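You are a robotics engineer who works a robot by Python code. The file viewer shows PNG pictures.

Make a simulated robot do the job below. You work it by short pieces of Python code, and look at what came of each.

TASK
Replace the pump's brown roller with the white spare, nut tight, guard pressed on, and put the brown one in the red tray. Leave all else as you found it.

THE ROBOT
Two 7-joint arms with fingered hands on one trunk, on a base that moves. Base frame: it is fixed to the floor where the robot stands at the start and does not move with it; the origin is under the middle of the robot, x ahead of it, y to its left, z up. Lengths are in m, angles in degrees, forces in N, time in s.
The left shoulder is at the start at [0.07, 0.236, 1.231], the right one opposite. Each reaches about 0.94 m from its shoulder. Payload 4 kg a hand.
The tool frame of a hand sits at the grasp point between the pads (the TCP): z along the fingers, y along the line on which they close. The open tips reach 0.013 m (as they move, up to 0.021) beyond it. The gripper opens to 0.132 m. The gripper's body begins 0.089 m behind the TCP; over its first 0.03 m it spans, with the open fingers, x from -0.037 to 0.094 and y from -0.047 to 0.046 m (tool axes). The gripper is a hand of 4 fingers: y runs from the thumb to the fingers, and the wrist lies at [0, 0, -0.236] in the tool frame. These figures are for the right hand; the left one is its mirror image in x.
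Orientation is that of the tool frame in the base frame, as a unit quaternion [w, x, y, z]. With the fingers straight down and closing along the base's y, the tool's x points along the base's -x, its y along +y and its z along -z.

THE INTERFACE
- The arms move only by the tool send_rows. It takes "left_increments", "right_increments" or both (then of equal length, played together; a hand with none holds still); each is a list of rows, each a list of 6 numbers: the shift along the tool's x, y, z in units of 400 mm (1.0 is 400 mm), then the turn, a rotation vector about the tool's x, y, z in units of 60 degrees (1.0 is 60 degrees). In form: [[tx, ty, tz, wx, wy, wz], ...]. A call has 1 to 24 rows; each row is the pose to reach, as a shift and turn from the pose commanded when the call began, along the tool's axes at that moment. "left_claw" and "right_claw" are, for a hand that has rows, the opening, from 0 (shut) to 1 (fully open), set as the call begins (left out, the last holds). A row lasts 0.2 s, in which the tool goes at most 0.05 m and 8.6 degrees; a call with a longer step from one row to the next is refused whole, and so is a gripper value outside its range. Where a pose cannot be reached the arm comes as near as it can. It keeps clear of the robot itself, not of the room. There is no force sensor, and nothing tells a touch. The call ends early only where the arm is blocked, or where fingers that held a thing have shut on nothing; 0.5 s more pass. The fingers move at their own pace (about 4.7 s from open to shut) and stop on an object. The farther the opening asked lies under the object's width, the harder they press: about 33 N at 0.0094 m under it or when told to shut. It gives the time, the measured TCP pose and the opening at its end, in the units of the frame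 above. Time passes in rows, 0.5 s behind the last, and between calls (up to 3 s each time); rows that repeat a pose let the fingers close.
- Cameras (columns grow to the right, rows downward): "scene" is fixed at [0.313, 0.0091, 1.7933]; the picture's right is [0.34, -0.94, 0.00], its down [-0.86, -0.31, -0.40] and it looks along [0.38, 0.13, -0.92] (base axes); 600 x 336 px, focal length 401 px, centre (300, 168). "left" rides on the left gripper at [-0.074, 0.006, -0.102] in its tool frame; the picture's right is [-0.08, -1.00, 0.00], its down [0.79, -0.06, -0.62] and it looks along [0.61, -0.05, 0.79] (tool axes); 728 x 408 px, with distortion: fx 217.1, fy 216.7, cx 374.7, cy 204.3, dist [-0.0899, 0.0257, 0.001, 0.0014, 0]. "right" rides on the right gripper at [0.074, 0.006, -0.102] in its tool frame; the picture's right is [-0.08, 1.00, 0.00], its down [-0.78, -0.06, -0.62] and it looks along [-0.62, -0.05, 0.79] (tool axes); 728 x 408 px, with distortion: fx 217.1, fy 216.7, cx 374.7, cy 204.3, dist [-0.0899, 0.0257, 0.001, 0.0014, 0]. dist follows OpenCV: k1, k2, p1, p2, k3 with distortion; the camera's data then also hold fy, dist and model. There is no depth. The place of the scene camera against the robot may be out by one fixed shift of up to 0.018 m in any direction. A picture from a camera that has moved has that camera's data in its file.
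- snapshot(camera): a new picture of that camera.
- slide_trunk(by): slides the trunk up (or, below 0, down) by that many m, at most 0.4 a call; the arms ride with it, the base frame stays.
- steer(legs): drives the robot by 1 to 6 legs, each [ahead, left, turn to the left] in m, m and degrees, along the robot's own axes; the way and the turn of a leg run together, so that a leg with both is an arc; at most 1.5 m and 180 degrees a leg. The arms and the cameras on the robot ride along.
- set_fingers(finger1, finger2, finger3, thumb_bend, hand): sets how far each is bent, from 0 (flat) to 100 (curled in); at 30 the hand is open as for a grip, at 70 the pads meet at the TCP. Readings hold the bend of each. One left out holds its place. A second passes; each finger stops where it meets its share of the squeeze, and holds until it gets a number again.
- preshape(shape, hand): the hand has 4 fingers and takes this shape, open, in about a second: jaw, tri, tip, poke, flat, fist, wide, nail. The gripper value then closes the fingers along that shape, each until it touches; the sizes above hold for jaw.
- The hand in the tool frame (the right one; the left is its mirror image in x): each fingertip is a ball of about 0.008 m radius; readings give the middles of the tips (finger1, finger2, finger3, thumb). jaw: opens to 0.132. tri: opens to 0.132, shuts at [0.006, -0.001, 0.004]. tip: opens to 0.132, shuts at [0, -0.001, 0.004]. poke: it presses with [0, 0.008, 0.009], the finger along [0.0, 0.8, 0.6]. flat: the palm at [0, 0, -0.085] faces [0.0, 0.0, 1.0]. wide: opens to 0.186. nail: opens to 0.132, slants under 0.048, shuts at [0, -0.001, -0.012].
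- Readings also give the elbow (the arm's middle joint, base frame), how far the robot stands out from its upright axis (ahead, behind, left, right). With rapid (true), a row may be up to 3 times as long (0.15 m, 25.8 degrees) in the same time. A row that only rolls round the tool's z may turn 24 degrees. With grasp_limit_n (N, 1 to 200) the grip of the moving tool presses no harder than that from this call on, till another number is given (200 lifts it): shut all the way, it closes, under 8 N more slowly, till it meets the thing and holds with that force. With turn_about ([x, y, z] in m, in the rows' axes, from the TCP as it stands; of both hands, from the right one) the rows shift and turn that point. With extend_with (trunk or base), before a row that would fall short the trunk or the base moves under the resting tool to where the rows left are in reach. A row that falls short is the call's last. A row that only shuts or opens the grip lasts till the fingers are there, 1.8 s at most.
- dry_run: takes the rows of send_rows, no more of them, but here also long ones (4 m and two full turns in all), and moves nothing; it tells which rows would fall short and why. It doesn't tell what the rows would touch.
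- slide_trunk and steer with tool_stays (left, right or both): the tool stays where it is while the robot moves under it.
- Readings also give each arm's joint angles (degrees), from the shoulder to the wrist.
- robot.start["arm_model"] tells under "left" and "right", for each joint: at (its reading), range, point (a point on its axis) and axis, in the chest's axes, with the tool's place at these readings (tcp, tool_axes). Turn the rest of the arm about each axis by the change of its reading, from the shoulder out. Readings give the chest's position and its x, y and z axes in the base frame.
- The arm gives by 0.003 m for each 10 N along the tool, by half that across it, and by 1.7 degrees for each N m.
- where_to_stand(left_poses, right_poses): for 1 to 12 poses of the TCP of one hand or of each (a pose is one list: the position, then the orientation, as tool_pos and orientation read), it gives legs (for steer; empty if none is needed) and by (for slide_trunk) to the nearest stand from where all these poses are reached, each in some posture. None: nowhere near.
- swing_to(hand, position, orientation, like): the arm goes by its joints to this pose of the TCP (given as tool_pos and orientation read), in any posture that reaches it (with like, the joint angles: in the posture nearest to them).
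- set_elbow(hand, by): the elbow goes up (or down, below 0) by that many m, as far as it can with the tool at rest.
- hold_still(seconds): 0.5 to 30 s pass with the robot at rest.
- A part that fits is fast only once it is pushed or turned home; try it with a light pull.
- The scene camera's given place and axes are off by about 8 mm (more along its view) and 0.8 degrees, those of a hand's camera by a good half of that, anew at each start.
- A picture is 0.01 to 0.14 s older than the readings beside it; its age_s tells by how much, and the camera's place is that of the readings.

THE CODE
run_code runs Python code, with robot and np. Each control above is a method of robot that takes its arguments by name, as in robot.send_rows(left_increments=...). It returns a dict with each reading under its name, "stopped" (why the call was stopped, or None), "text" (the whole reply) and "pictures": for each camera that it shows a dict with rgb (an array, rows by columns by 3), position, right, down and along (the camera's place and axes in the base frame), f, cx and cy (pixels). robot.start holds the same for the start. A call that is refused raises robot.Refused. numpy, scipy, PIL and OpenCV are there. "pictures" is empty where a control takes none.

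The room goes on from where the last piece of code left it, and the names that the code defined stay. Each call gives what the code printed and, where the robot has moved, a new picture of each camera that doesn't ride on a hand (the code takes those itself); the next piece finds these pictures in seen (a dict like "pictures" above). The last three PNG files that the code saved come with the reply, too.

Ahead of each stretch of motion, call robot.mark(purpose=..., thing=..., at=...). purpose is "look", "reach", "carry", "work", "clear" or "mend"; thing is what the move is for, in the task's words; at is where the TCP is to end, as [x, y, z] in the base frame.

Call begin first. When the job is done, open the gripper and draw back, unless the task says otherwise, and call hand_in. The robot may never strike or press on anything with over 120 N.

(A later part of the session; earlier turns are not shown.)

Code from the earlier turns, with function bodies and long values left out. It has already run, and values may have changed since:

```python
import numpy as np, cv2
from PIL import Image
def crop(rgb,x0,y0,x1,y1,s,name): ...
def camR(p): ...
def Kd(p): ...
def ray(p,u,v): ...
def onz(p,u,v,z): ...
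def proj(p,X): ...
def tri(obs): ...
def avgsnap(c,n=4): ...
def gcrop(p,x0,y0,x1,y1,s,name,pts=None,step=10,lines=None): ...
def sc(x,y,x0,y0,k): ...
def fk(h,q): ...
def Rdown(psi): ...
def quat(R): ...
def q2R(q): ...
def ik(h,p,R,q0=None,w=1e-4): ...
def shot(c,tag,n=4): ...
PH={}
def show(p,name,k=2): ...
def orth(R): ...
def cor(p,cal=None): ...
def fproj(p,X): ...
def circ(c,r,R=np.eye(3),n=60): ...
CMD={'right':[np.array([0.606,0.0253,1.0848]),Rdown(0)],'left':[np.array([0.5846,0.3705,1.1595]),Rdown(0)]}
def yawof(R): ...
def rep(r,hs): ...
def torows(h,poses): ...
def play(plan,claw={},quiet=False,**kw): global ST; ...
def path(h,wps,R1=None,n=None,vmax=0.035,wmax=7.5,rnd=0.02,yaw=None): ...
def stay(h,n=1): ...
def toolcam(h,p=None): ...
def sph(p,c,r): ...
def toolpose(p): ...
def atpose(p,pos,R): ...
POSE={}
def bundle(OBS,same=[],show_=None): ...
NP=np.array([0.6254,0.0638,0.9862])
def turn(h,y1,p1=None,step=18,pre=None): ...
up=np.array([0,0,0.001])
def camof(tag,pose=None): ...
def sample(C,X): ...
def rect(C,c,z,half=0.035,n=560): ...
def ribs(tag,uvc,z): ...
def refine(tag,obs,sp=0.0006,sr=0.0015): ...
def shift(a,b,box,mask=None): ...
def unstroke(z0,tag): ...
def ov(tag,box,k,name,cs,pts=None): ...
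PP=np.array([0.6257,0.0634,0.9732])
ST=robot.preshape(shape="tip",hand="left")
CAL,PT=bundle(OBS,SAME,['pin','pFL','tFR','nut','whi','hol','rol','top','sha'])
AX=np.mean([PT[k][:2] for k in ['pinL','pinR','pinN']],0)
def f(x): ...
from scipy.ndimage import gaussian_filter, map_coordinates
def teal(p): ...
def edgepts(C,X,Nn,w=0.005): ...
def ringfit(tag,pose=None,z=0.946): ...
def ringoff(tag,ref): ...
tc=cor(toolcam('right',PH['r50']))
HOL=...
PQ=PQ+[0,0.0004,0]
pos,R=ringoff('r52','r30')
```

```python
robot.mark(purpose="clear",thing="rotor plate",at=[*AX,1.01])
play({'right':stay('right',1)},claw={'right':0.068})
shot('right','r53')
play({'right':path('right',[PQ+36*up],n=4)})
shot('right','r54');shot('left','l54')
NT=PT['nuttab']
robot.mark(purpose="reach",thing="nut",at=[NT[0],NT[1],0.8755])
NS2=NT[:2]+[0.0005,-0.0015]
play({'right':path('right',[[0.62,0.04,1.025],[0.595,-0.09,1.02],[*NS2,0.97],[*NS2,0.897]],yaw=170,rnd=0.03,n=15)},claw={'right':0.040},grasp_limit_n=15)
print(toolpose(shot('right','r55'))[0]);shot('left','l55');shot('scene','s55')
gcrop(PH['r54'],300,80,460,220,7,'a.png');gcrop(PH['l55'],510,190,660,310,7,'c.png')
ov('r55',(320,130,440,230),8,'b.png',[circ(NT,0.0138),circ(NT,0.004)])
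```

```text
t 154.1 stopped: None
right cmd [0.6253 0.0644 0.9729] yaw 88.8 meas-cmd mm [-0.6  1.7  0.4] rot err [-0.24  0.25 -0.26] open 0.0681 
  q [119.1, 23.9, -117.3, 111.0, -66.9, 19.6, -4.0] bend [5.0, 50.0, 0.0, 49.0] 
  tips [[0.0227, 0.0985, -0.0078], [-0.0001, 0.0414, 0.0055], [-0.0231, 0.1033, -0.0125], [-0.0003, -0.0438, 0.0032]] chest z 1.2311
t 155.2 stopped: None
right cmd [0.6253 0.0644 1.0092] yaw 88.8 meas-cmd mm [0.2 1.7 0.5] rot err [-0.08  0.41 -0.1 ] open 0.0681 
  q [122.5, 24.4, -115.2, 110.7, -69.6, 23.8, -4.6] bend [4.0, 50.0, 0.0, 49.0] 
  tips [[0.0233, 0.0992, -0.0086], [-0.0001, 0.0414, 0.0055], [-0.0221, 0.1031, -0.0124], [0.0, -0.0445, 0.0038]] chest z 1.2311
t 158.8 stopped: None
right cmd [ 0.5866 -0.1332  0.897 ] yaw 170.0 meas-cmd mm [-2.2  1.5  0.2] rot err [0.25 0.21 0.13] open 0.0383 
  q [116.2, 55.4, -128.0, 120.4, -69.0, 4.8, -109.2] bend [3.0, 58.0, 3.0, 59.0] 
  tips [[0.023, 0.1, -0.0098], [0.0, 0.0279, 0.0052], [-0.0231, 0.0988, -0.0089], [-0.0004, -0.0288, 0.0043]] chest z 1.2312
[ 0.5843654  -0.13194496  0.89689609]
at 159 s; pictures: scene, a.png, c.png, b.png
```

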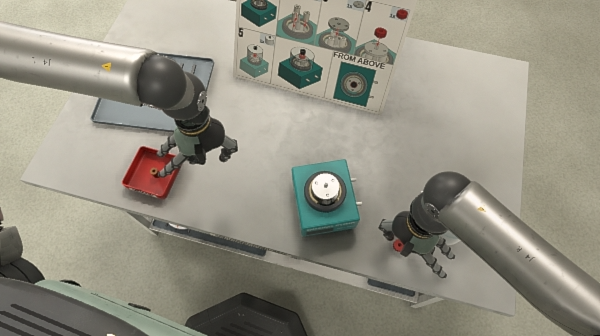

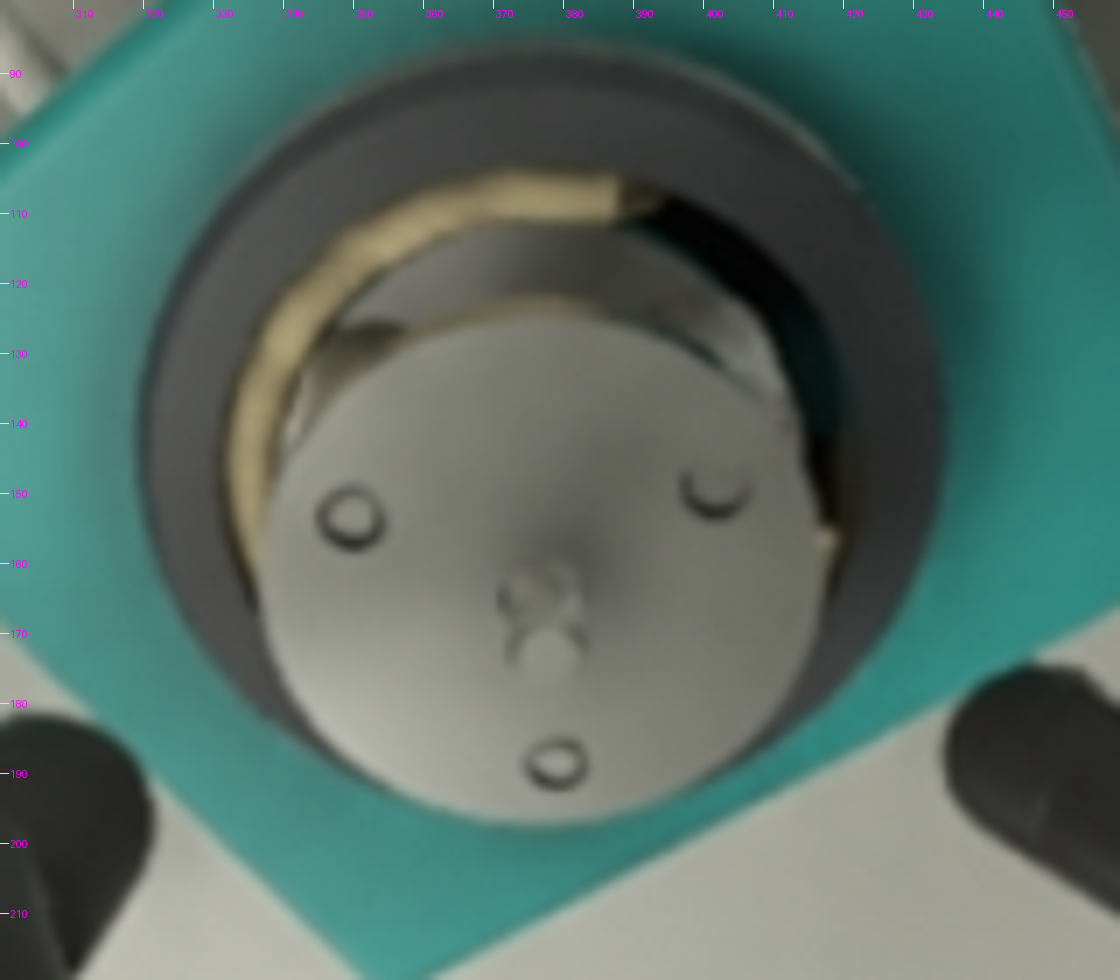

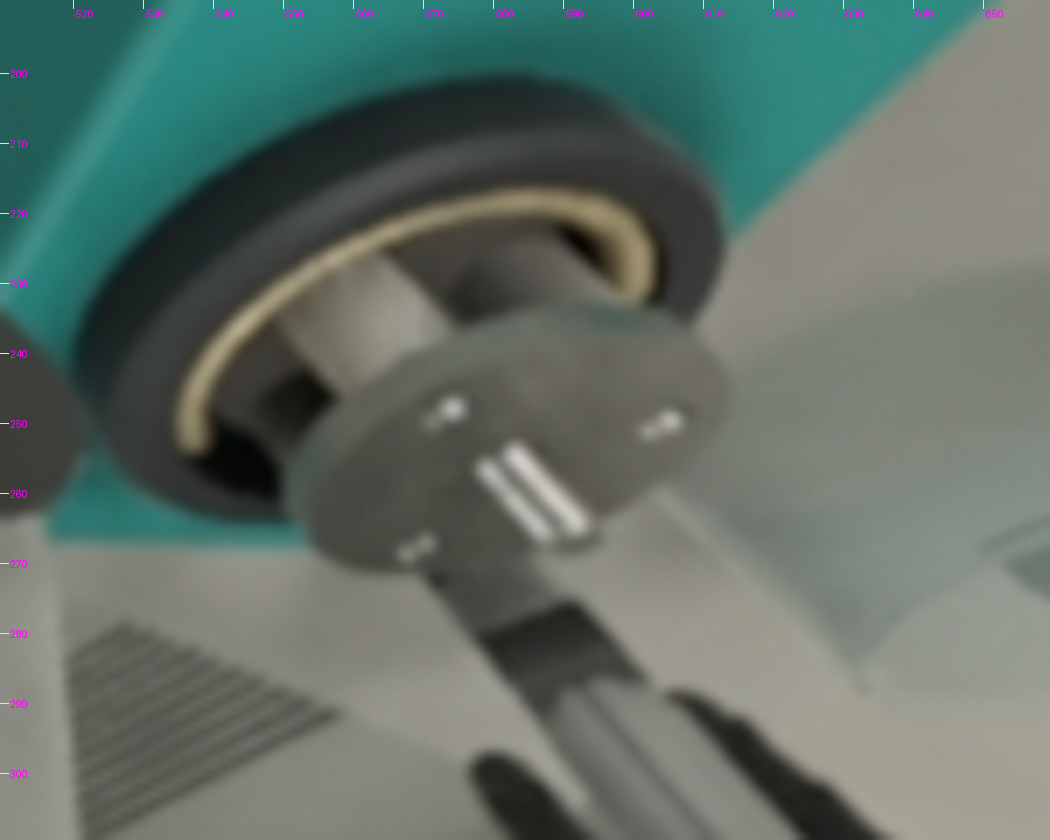

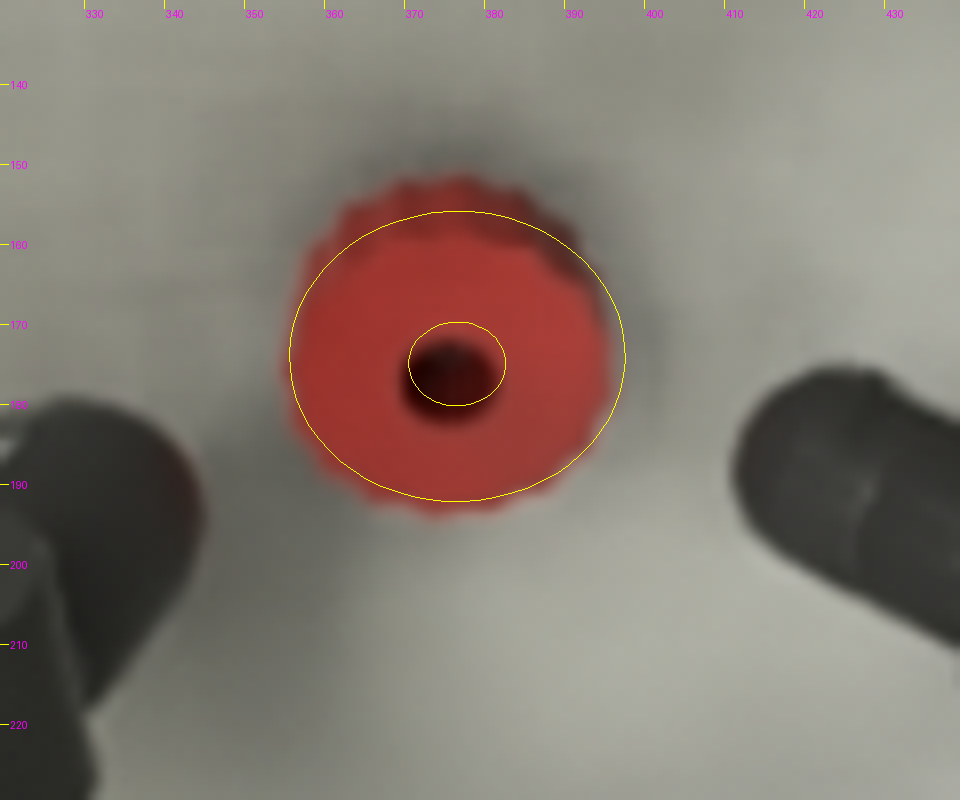

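```python
W=onz(camof('r55'),375.6,177.3,0.8752);d=W[:2]-toolpose(PH['r55'])[0][:2];print(W,d)
tgt=np.r_[CMD['right'][0][:2]+d,0.8745]
play({'right':path('right',[tgt],n=5)})
print(toolpose(shot('right','r56'))[0])
ov('r56',(320,130,440,230),8,'b.png',[circ(W,0.0138),circ(W,0.004)])
```

```text
[ 0.58395178 -0.13051358  0.8752    ] [-0.00041362  0.00143138]
t 160.1 stopped: None
right cmd [ 0.5861 -0.1318  0.8745] yaw 170.0 meas-cmd mm [-0.8  0.2  0.2] rot err [0.25 0.21 0.13] open 0.0383 
  q [113.2, 54.9, -128.6, 119.4, -66.9, 2.4, -109.6] bend [3.0, 58.0, 3.0, 59.0] 
  tips [[0.023, 0.1, -0.0098], [0.0, 0.0279, 0.0052], [-0.0231, 0.0988, -0.0089], [-0.0004, -0.0288, 0.0043]] chest z 1.2313
[ 0.58487188 -0.13227752  0.87469467]
at 160 s; pictures: scene, b.png
```

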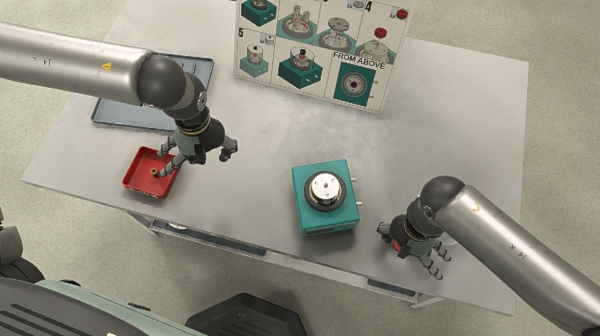

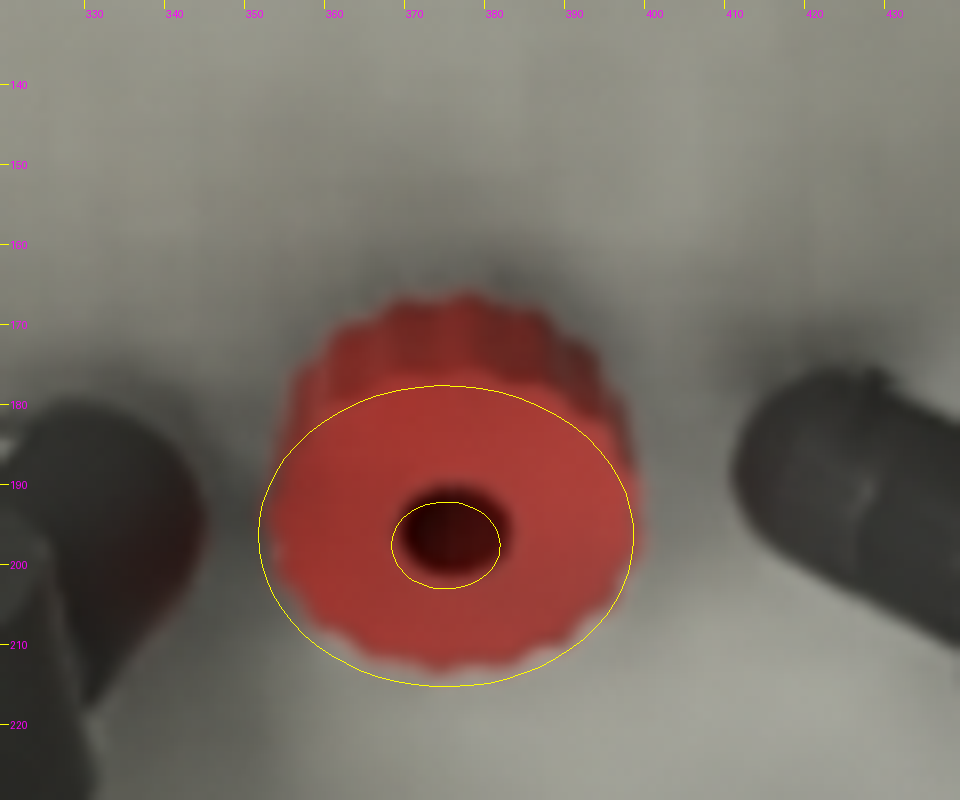

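```python
play({'right':stay('right',1)},claw={'right':0.012})
shot('right','r57')
assert 0.018<ST['right_opening']<0.028
robot.mark(purpose="carry",thing="nut",at=[*AX,0.992])
p0=CMD['right'][0]
play({'right':path('right',[[p0[0],p0[1],0.97],[0.60,-0.07,1.025],[NP[0],NP[1],1.03],[NP[0],NP[1],1.005]],yaw=250,rnd=0.025,n=17)})
print(toolpose(shot('right','r58'))[0]);shot('left','l58')
gcrop(PH['r57'],320,130,440,230,6,'a.png');gcrop(PH['r58'],320,110,440,230,9,'b.png');gcrop(PH['l58'],540,220,650,310,10,'c.png')
```

```text
t 161.4 stopped: None
right cmd [ 0.5861 -0.1318  0.8745] yaw 170.0 meas-cmd mm [-0.8  0.2  0.2] rot err [0.25 0.21 0.13] open 0.0211 
  q [113.2, 54.9, -128.6, 119.4, -66.9, 2.4, -109.6] bend [15.0, 64.0, 14.0, 64.0] 
  tips [[0.0231, 0.0874, -0.0012], [0.0004, 0.0179, 0.005], [-0.0229, 0.0898, -0.0017], [-0.0009, -0.0187, 0.0024]] chest z 1.2312
t 165.3 stopped: None
right cmd [0.6254 0.0638 1.005 ] yaw 250.0 meas-cmd mm [-0.1  1.6  1.6] rot err [-0.07  0.09  0.05] open 0.0211 
  q [125.8, 23.0, -120.1, 111.6, -64.5, 25.0, -164.5] bend [15.0, 64.0, 21.0, 64.0] 
  tips [[0.0231, 0.0898, -0.0012], [0.0004, 0.0179, 0.005], [-0.0232, 0.0834, 0.0015], [-0.0009, -0.0187, 0.0024]] chest z 1.2318
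[0.62500461 0.0651313  1.00646119]
at 165 s; pictures: scene, a.png, b.png, c.png
```

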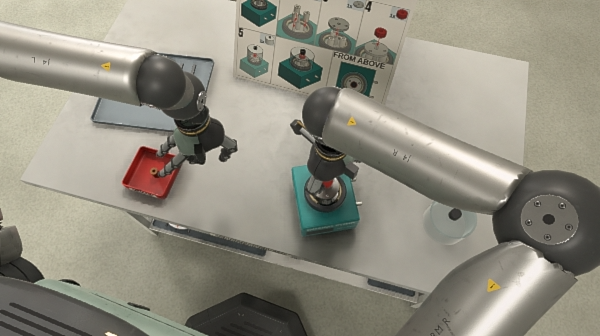

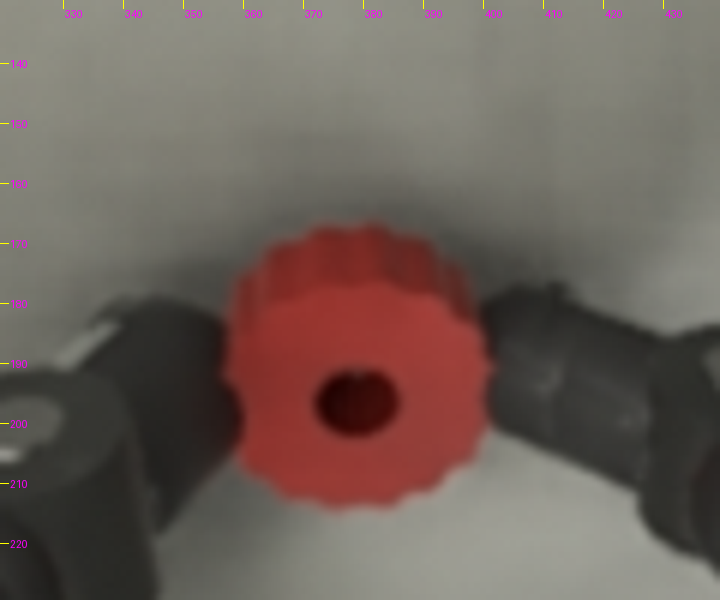

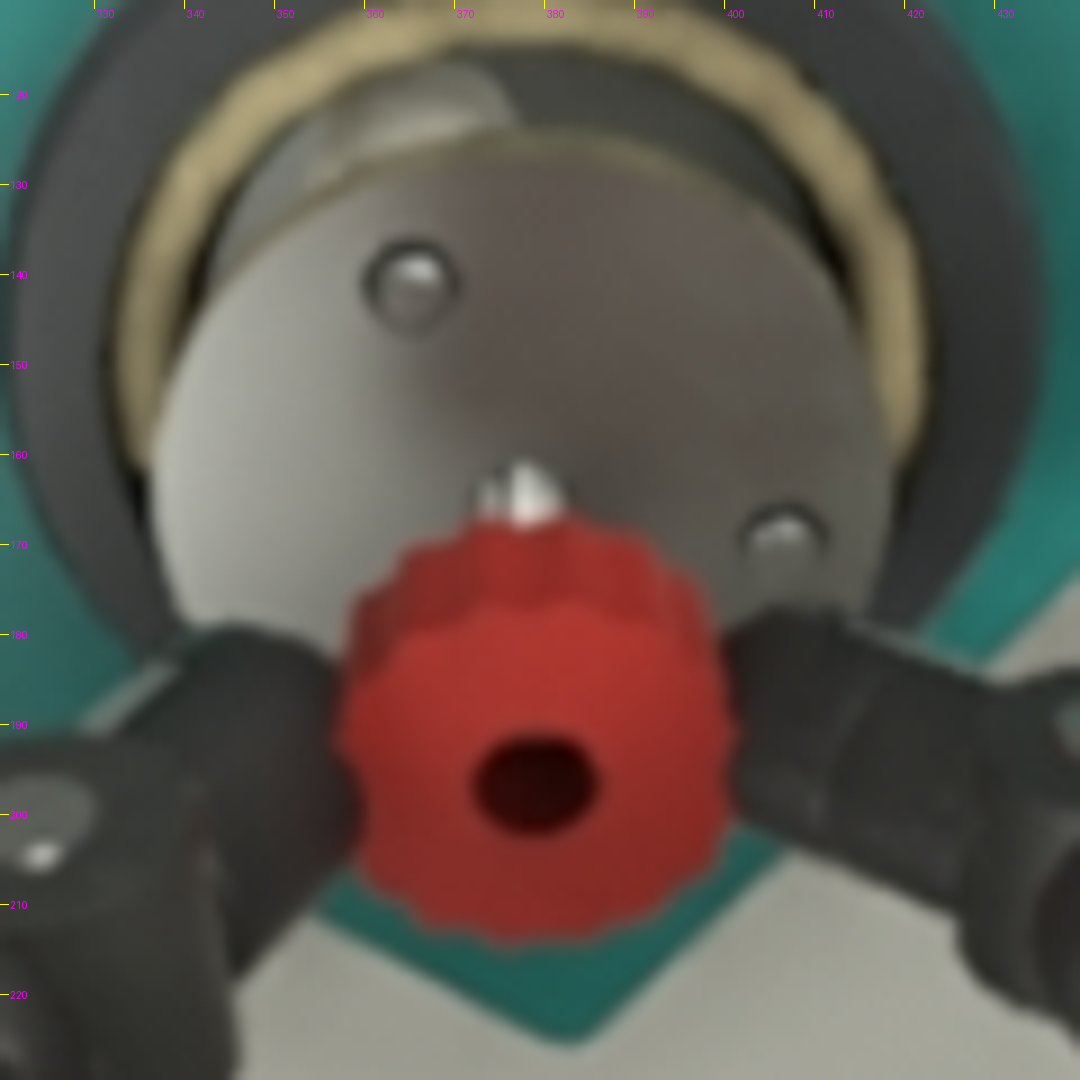

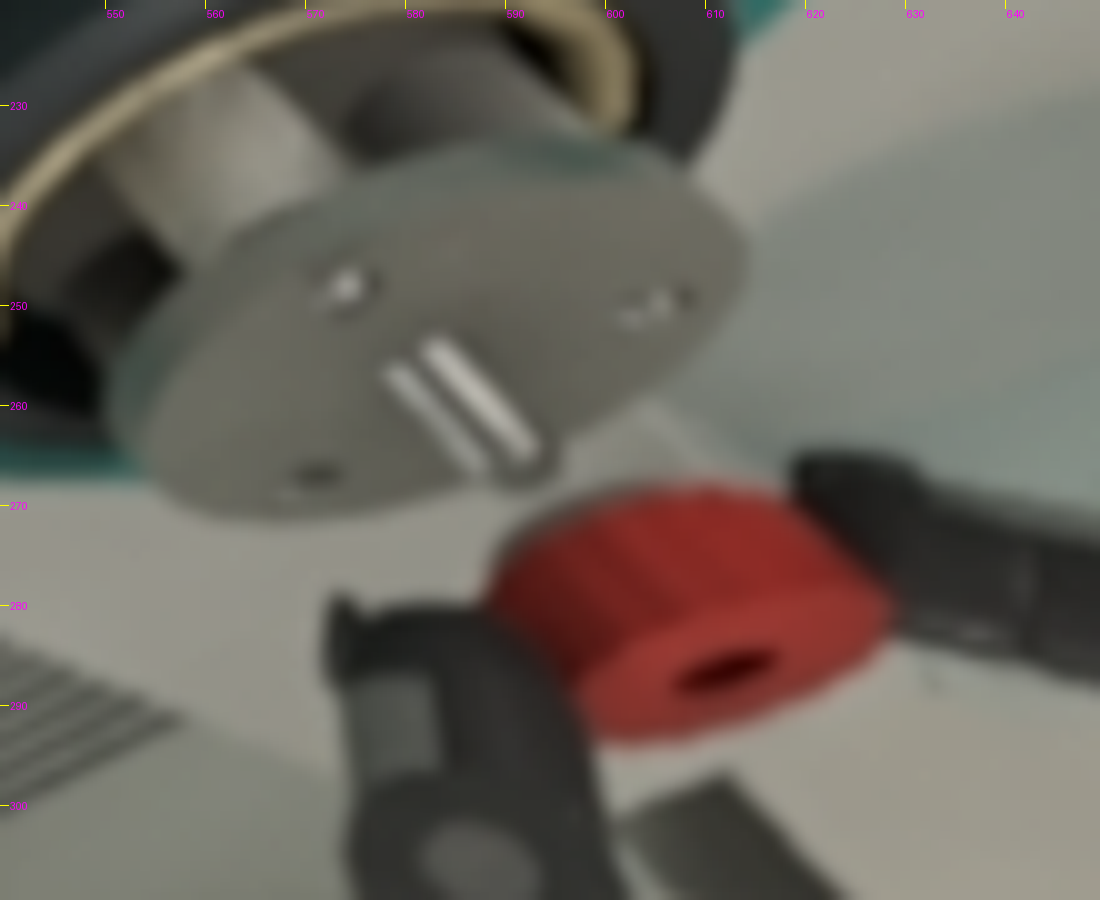

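```python
print(ringoff('r58','r16')[0],ringoff('u5c','r16')[0])
refine('r58',[('pinL',(365.1,141.6)),('pinR',(406.5,170))]);refine('u5c',[('pinL',(365.4,149.2))])
tc=cor(toolcam('right',PH['r58']))
for t,uv in [('r58',(379,196.7)),('u5c',(378.7,196.5))]:
    pos,R=POSE[t];n=onz(tc,*uv,-0.001);print(t,n,((pos+R@n-PT['shaft'])*1000).round(1))
print(tri([(camof('r58'),379,196.7),(camof('l58'),612.3,286.7)]),fproj(camof('l58'),PT['shaft']))
```

```text
r58 n 43 ring seen off by mm [-0.07  0.48  0.05] [-0.05  0.54] rms 0.14
u5c n 43 ring seen off by mm [-0.43 -0.89  0.23] [-0.34 -0.64] rms 0.14
[0.62505316 0.06459223 1.00646119] [0.62536983 0.06523857 0.99780286]
r58 pose [0.6252 0.0643 1.0067] d [ 0.2 -0.9  0.3 -0.2 -0.1 -0.1] res [ 0.2  0.1 -0.1  0.1]
u5c pose [0.6253 0.0654 0.9974] d [ 0.3  0.8 -0.4  0.1 -0.  -0. ] res [-0.  -0.3]
r58 [-0.00020352  0.00070186 -0.001     ] [ 0.9 -0.3 21.3]
u5c [-0.00004687  0.00053584 -0.001     ] [ 0.9  1.1 11.9]
(array([0.62576192, 0.06391324, 1.00785962]), [0.0001, 0.0001]) [[592.88101784 267.66976813]]
at 165 s; pictures: none, as the robot has not moved
```

```python
NQ=np.array([0.6248,0.0638,0.9862])
play({'right':[(NQ+z*up,Rdown(250)) for z in [17.5,15.5,13.5,11.5,9,6.5,4.5,3]]})
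print(toolpose(shot('right','r59'))[0]);shot('left','l59')
gcrop(PH['r59'],320,110,440,230,8,'b.png');gcrop(PH['l59'],540,220,650,310,9,'c.png')
```

```text
t 167.1 stopped: None
right cmd [0.6248 0.0638 0.9892] yaw 250.0 meas-cmd mm [0.6 0.2 0.1] rot err [-0.07  0.09 -0.04] open 0.0211 
  q [124.0, 22.8, -120.7, 111.8, -63.7, 23.0, -164.2] bend [15.0, 64.0, 21.0, 64.0] 
  tips [[0.0231, 0.0898, -0.0012], [0.0004, 0.0179, 0.005], [-0.0232, 0.0834, 0.0015], [-0.0009, -0.0187, 0.0024]] chest z 1.2318
[0.62476163 0.06370972 0.99020534]
at 167 s; pictures: scene, b.png, c.png
```

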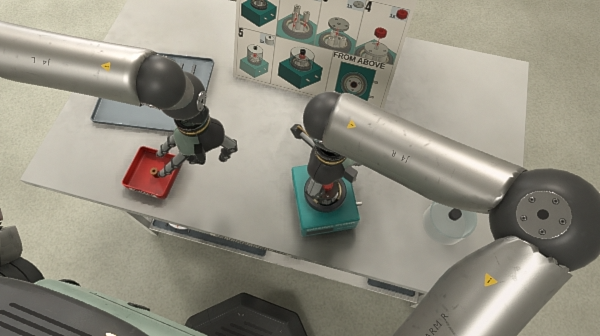

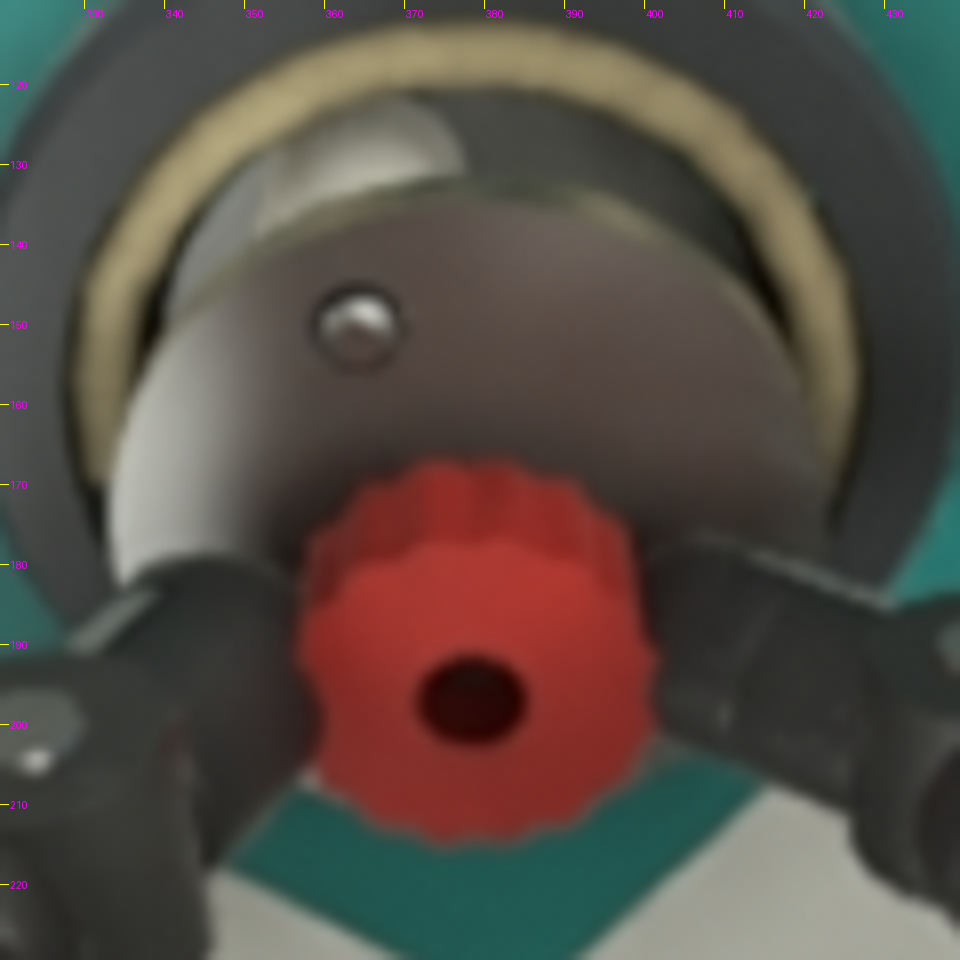

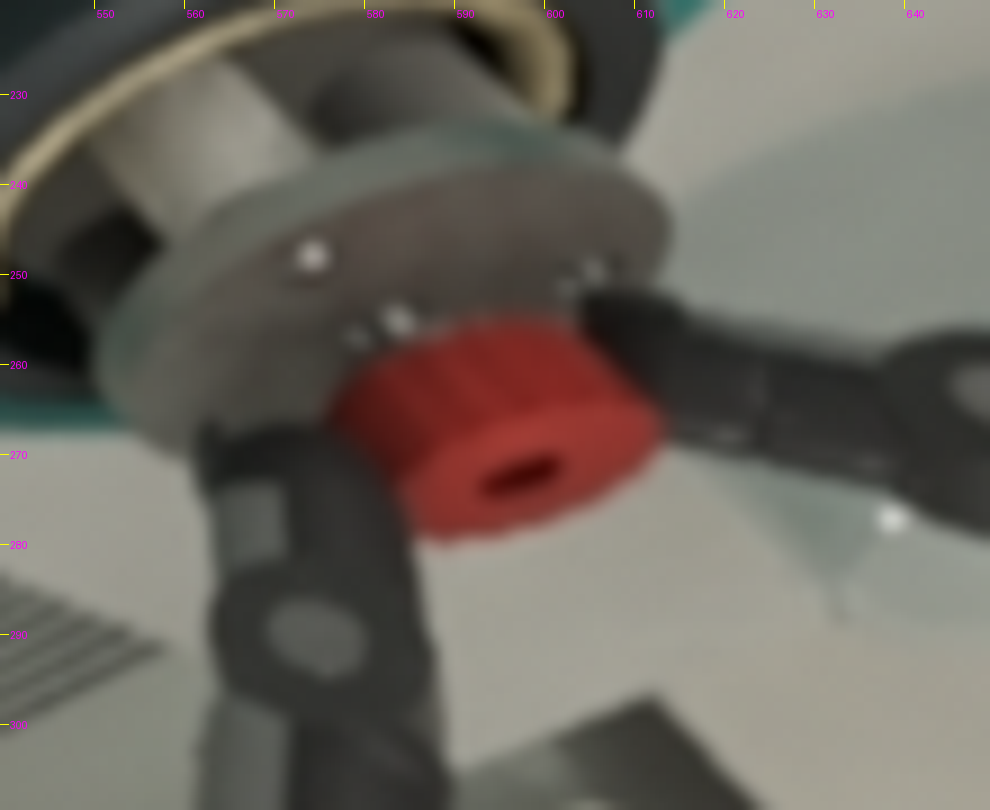

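```python
def nutz(tag):
    im=PH[tag]['rgb'].astype(float);x0,y0=583,261;w=im[y0:y0+16,x0:x0+24]
    red=gaussian_filter(w[...,0],0.7);g=gaussian_filter(w[...,1],0.7)
    best=None
    C=camof('l58');zs=np.arange(0.984,0.995,0.0001);uv=fproj(C,np.c_[np.tile(PT['shaft'][:2],(len(zs),1)),zs])
    a=np.radians(-17);sc_=[]
    for u,v in uv:
        t=np.linspace(-3,3,7);f=lambda o:map_coordinates(im[...,0],[v+t*np.sin(a)+o*np.cos(a),u+t*np.cos(a)-o*np.sin(a)],order=3).mean()
        sc_.append(f(0)-0.5*(f(3)+f(-3)))
    i=int(np.argmin(sc_));print(tag,'nut top z',round(zs[i],4),uv[i].round(1),round(sc_[i]));return zs[i]
nutz('l59')
robot.mark(purpose="work",thing="nut",at=[*AX,0.988])
NQ=np.array([0.6251,0.0638,0.9862])
play({'right':turn('right',-76,NQ+1.2*up,step=20)})
print(toolpose(shot('right','t1c'))[0]);shot('left','t1l');nutz('t1l')
gcrop(PH['t1c'],320,110,440,230,8,'b.png');gcrop(PH['t1l'],540,220,650,310,9,'c.png')
```

```text
l59 nut top z 0.9921 [597.4 272.4] -65
t 171.5 stopped: None
right cmd [0.6251 0.0638 0.9874] yaw -76.0 meas-cmd mm [-0.4  0.4  1.3] rot err [-0.02  0.16 -0.19] open 0.0218 
  q [118.1, 25.4, -113.1, 110.9, -71.2, 19.9, 159.8] bend [15.0, 65.0, 26.0, 64.0] 
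  tips [[0.0231, 0.0898, -0.0012], [-0.0002, 0.0179, 0.0036], [-0.0224, 0.0778, 0.0043], [-0.0009, -0.0187, 0.0024]] chest z 1.2318
[0.62453332 0.06367631 0.98833922]
t1l nut top z 0.991 [596.5 271.5] -48
at 171 s; pictures: scene, b.png, c.png
```

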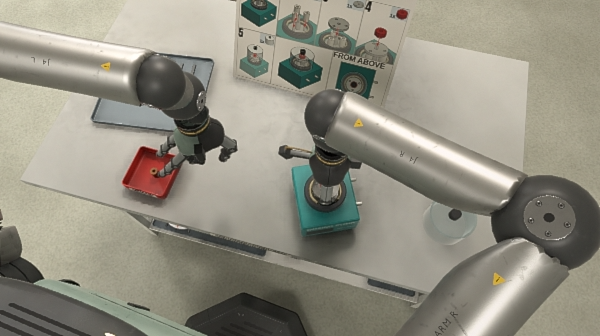

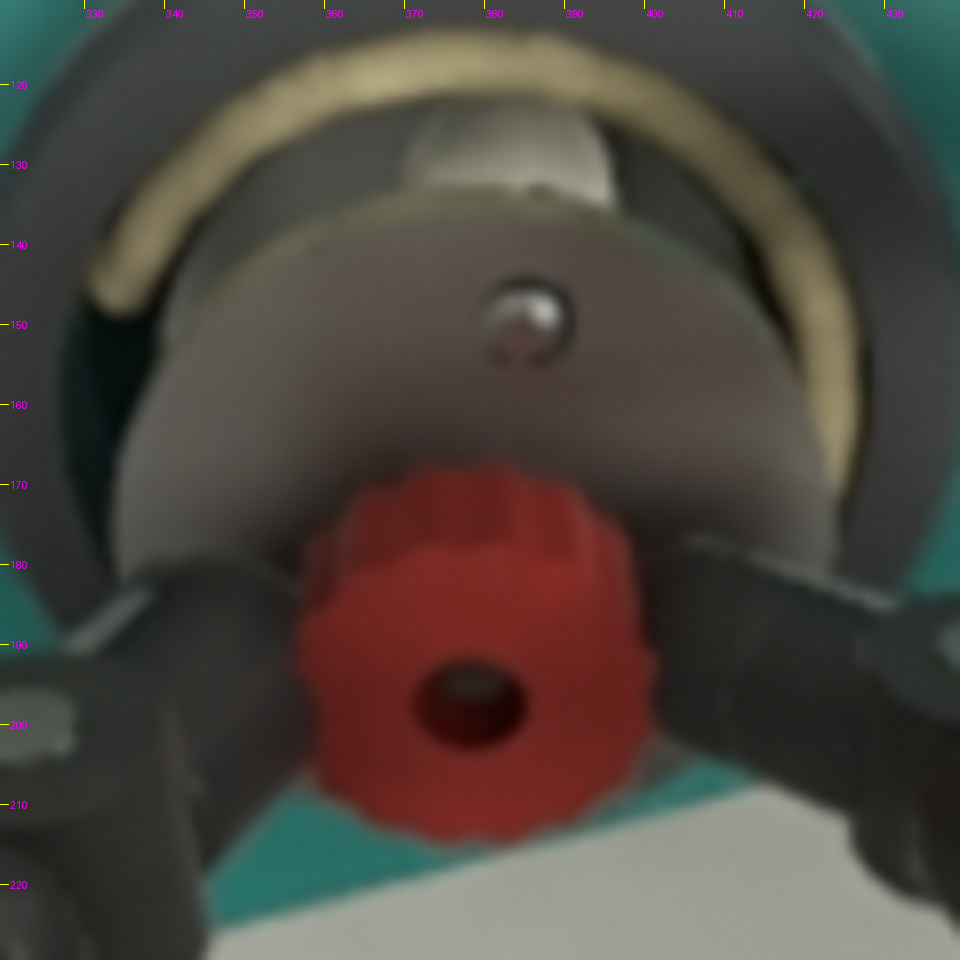

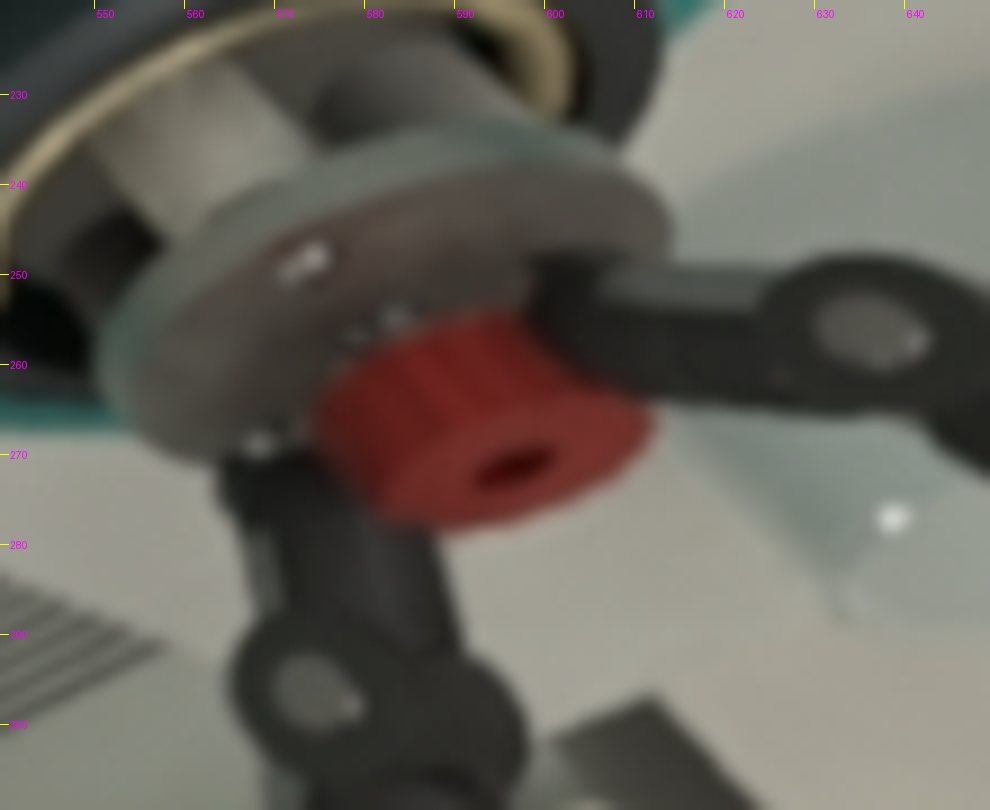

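```python
def restroke(z0,z1,tag,y1=-76):
    robot.mark(purpose="reach",thing="nut",at=list(NQ+z0*up))
    play({'right':[(NQ+z0*up,CMD['right'][1])]*3},claw={'right':0.038})
    play({'right':turn('right',250,NQ+z0*up,step=22)})
    shot('right',tag+'a')
    play({'right':stay('right',1)},claw={'right':0.012})
    print(toolpose(shot('right',tag+'b'))[0])
    robot.mark(purpose="work",thing="nut",at=list(NQ+z1*up))
    play({'right':turn('right',y1,NQ+z1*up,step=21)})
    print(toolpose(shot('right',tag+'c'))[0]);shot('left',tag+'l')
    return nutz(tag+'l')
z=restroke(3.2,1.6,'t2')
if 0.9888<z<0.9905: z=restroke(2.4,1.0,'t3');T='t3'
else:T='t2'
gcrop(PH['t2c'],320,110,440,230,7,'a.png');gcrop(PH[T+'c'],320,110,440,230,7,'b.png');gcrop(PH[T+'l'],540,220,650,310,8,'c.png')
```

```text
t 172.5 stopped: None
right cmd [0.6251 0.0638 0.9894] yaw -76.0 meas-cmd mm [-1.6  3.1 -0.1] rot err [ 0.05  0.25 -0.03] open 0.032 
  q [118.2, 25.3, -113.0, 110.8, -71.3, 20.2, 159.6] bend [13.0, 61.0, 23.0, 61.0] 
  tips [[0.0229, 0.0897, -0.0025], [-0.0003, 0.0237, 0.0047], [-0.0228, 0.0803, 0.0012], [0.0001, -0.0254, 0.0042]] chest z 1.2318
t 176.5 stopped: None
right cmd [0.6251 0.0638 0.9894] yaw 250.0 meas-cmd mm [0.  1.9 0. ] rot err [-0.23  0.12  0.21] open 0.0385 
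  q [130.6, 18.8, -129.8, 112.9, -53.3, 26.0, -161.1] bend [7.0, 59.0, 0.0, 59.0] 
  tips [[0.0229, 0.0965, -0.006], [0.0003, 0.0277, 0.0051], [-0.0233, 0.1031, -0.0115], [0.0002, -0.0275, 0.004]] chest z 1.2315
t 177.8 stopped: None
right cmd [0.6251 0.0638 0.9894] yaw 250.0 meas-cmd mm [-0.2  1.9 -0.5] rot err [-0.07  0.09 -0.2 ] open 0.0232 
  q [130.5, 18.8, -129.8, 112.9, -53.3, 26.0, -160.8] bend [14.0, 65.0, 13.0, 63.0] 
  tips [[0.0231, 0.0895, -0.0027], [0.0001, 0.0187, 0.003], [-0.0235, 0.0909, -0.0028], [0.0007, -0.0193, 0.003]] chest z 1.2315
[0.62453611 0.06475974 0.98856317]
t 182.0 stopped: None
right cmd [0.6251 0.0638 0.9878] yaw -76.0 meas-cmd mm [-0.8  1.4 -0.4] rot err [ 0.18 -0.14  0.13] open 0.0232 
  q [116.5, 25.9, -111.0, 110.9, -73.1, 18.8, 159.4] bend [26.0, 65.0, 26.0, 64.0] 
  tips [[0.0223, 0.0788, 0.0029], [0.0001, 0.0187, 0.003], [-0.0237, 0.0778, 0.003], [0.0007, -0.0193, 0.003]] chest z 1.2317
[0.62393901 0.0641877  0.98702166]
t2l nut top z 0.99 [595.7 270.6] -49
t 183.8 stopped: None
right cmd [0.6251 0.0638 0.9886] yaw -76.0 meas-cmd mm [-0.8  1.2  1.2] rot err [0.05 0.25 0.13] open 0.0381 
  q [116.6, 25.9, -111.0, 110.6, -73.3, 19.2, 159.1] bend [2.0, 58.0, 1.0, 58.0] 
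  tips [[0.0238, 0.1016, -0.0124], [0.0007, 0.027, 0.0048], [-0.0233, 0.1021, -0.0123], [-0.0002, -0.0284, 0.0038]] chest z 1.2317
t 187.8 stopped: None
right cmd [0.6251 0.0638 0.9886] yaw 250.0 meas-cmd mm [-0.4  1.4  1.1] rot err [-0.29  0.22  0.21] open 0.0381 
  q [130.6, 18.7, -129.7, 112.7, -53.5, 26.4, -161.3] bend [2.0, 58.0, 1.0, 58.0] 
  tips [[0.0233, 0.1028, -0.0134], [0.0007, 0.027, 0.0048], [-0.0233, 0.1021, -0.0123], [-0.0002, -0.0284, 0.0038]] chest z 1.231
t 189.1 stopped: None
right cmd [0.6251 0.0638 0.9886] yaw 250.0 meas-cmd mm [0.  0.5 0. ] rot err [-0.36  0.31 -0.11] open 0.023 
  q [130.5, 18.7, -129.7, 112.7, -53.5, 26.3, -161.0] bend [11.0, 64.0, 13.0, 63.0] 
  tips [[0.0225, 0.0929, -0.0037], [-0.0009, 0.0182, 0.0046], [-0.0234, 0.0904, -0.0032], [-0.0005, -0.0203, 0.0025]] chest z 1.231
[0.62481533 0.06339848 0.98842724]
t 193.2 stopped: None
right cmd [0.6251 0.0638 0.9872] yaw -76.0 meas-cmd mm [-0.1  1.2  0.6] rot err [-0.34  0.12 -0.35] open 0.0216 
  q [116.5, 25.7, -111.0, 110.7, -73.4, 18.9, 159.6] bend [27.0, 64.0, 27.0, 63.0] 
  tips [[0.0226, 0.0773, 0.0043], [-0.0009, 0.0182, 0.0046], [-0.0232, 0.0775, 0.0038], [-0.0002, -0.0188, 0.0023]] chest z 1.2309
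[0.62478628 0.06385041 0.98713433]
t3l nut top z 0.9892 [595. 270.] -44
at 193 s; pictures: scene, a.png, b.png, c.png
```

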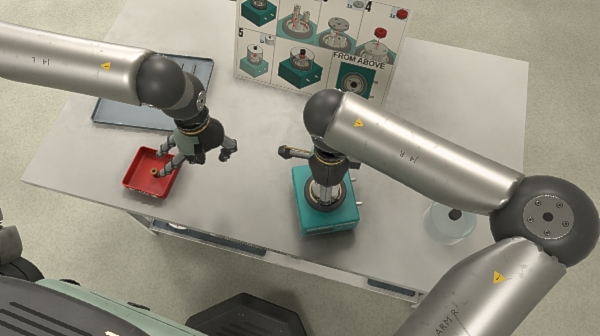

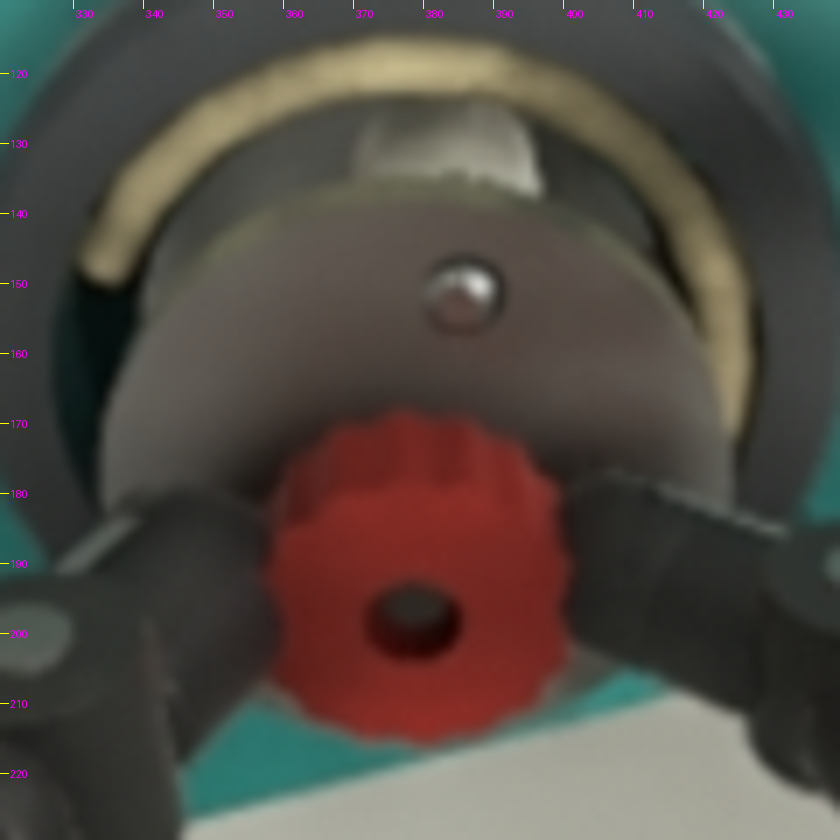

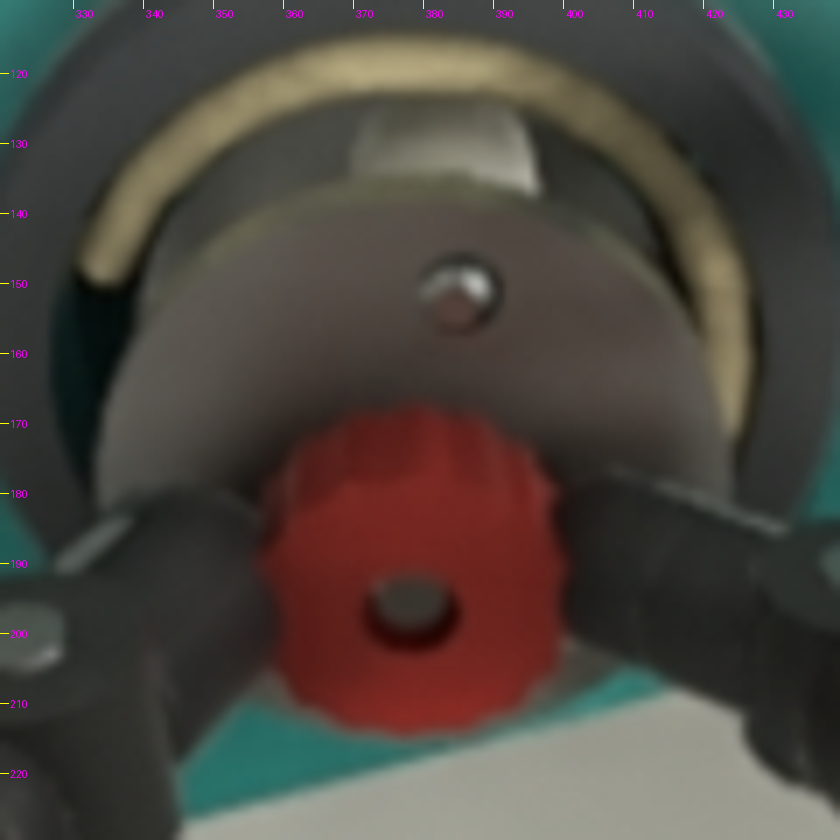

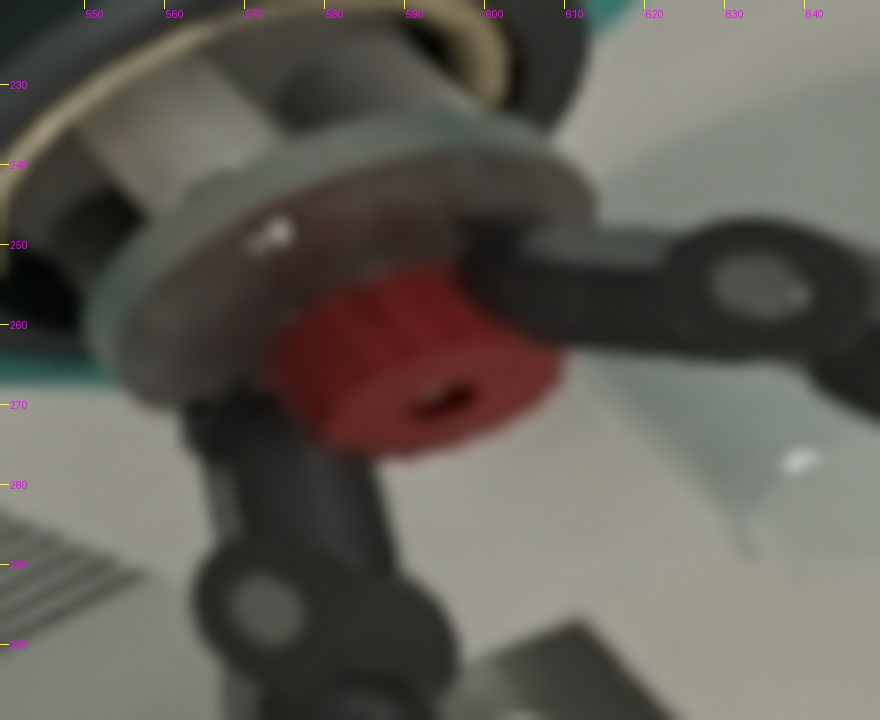

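```python
z=restroke(2.0,1.1,'t4')
def strip(tags,name,k=8):
    Image.fromarray(np.hstack([cv2.resize(np.clip(PH[t]['rgb'][160:222,348:408]*1.5,0,255).astype(np.uint8),None,fx=k,fy=k,interpolation=cv2.INTER_CUBIC) for t in tags])).save(name)
strip(['r11','t4c','r18'],'a.png');strip(['t4a','t4b','t4c'],'b.png');gcrop(PH['t4l'],540,220,650,310,8,'c.png')
```

```text
t 195.3 stopped: None
right cmd [0.6251 0.0638 0.9882] yaw -76.0 meas-cmd mm [-0.7  1.7  0.1] rot err [-0.11  0.23 -0.19] open 0.0379 
  q [116.5, 25.9, -111.0, 110.7, -73.4, 19.1, 159.3] bend [1.0, 58.0, 2.0, 59.0] 
  tips [[0.0233, 0.1031, -0.0123], [0.0001, 0.0268, 0.0045], [-0.0232, 0.101, -0.0096], [0.0003, -0.0285, 0.0025]] chest z 1.2308
t 199.4 stopped: None
right cmd [0.6251 0.0638 0.9882] yaw 250.0 meas-cmd mm [-0.3  1.6  0.2] rot err [-0.12 -0.23  0.3 ] open 0.0379 
  q [130.7, 19.0, -129.8, 113.2, -53.2, 25.7, -161.3] bend [1.0, 58.0, 1.0, 59.0] 
  tips [[0.0233, 0.1031, -0.0123], [0.0001, 0.0268, 0.0045], [-0.0231, 0.1027, -0.0119], [0.0003, -0.0285, 0.0025]] chest z 1.2315
t 200.7 stopped: None
right cmd [0.6251 0.0638 0.9882] yaw 250.0 meas-cmd mm [ 0.8  0.4 -0.3] rot err [-0.19 -0.13  0.05] open 0.023 
  q [130.6, 19.1, -129.8, 113.2, -53.3, 25.7, -161.1] bend [13.0, 64.0, 13.0, 63.0] 
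  tips [[0.0229, 0.0907, -0.0034], [-0.0002, 0.0179, 0.0048], [-0.0235, 0.0907, -0.0032], [-0.0001, -0.0202, 0.0033]] chest z 1.2315
[0.62485658 0.06257136 0.9879098 ]
t 204.7 stopped: None
right cmd [0.6251 0.0638 0.9873] yaw -76.0 meas-cmd mm [ 0.3  1.1 -0.8] rot err [0.14 0.18 0.06] open 0.0227 
  q [116.9, 25.7, -111.8, 110.6, -72.5, 19.2, 159.2] bend [26.0, 64.0, 27.0, 63.0] 
  tips [[0.0229, 0.0781, 0.0038], [-0.0002, 0.0179, 0.0048], [-0.0235, 0.0789, 0.0035], [-0.0001, -0.0202, 0.0033]] chest z 1.2316
[0.62519914 0.06375824 0.98631364]
t4l nut top z 0.9886 [594.6 269.5] -34
at 205 s; pictures: scene, a.png, b.png, c.png
```

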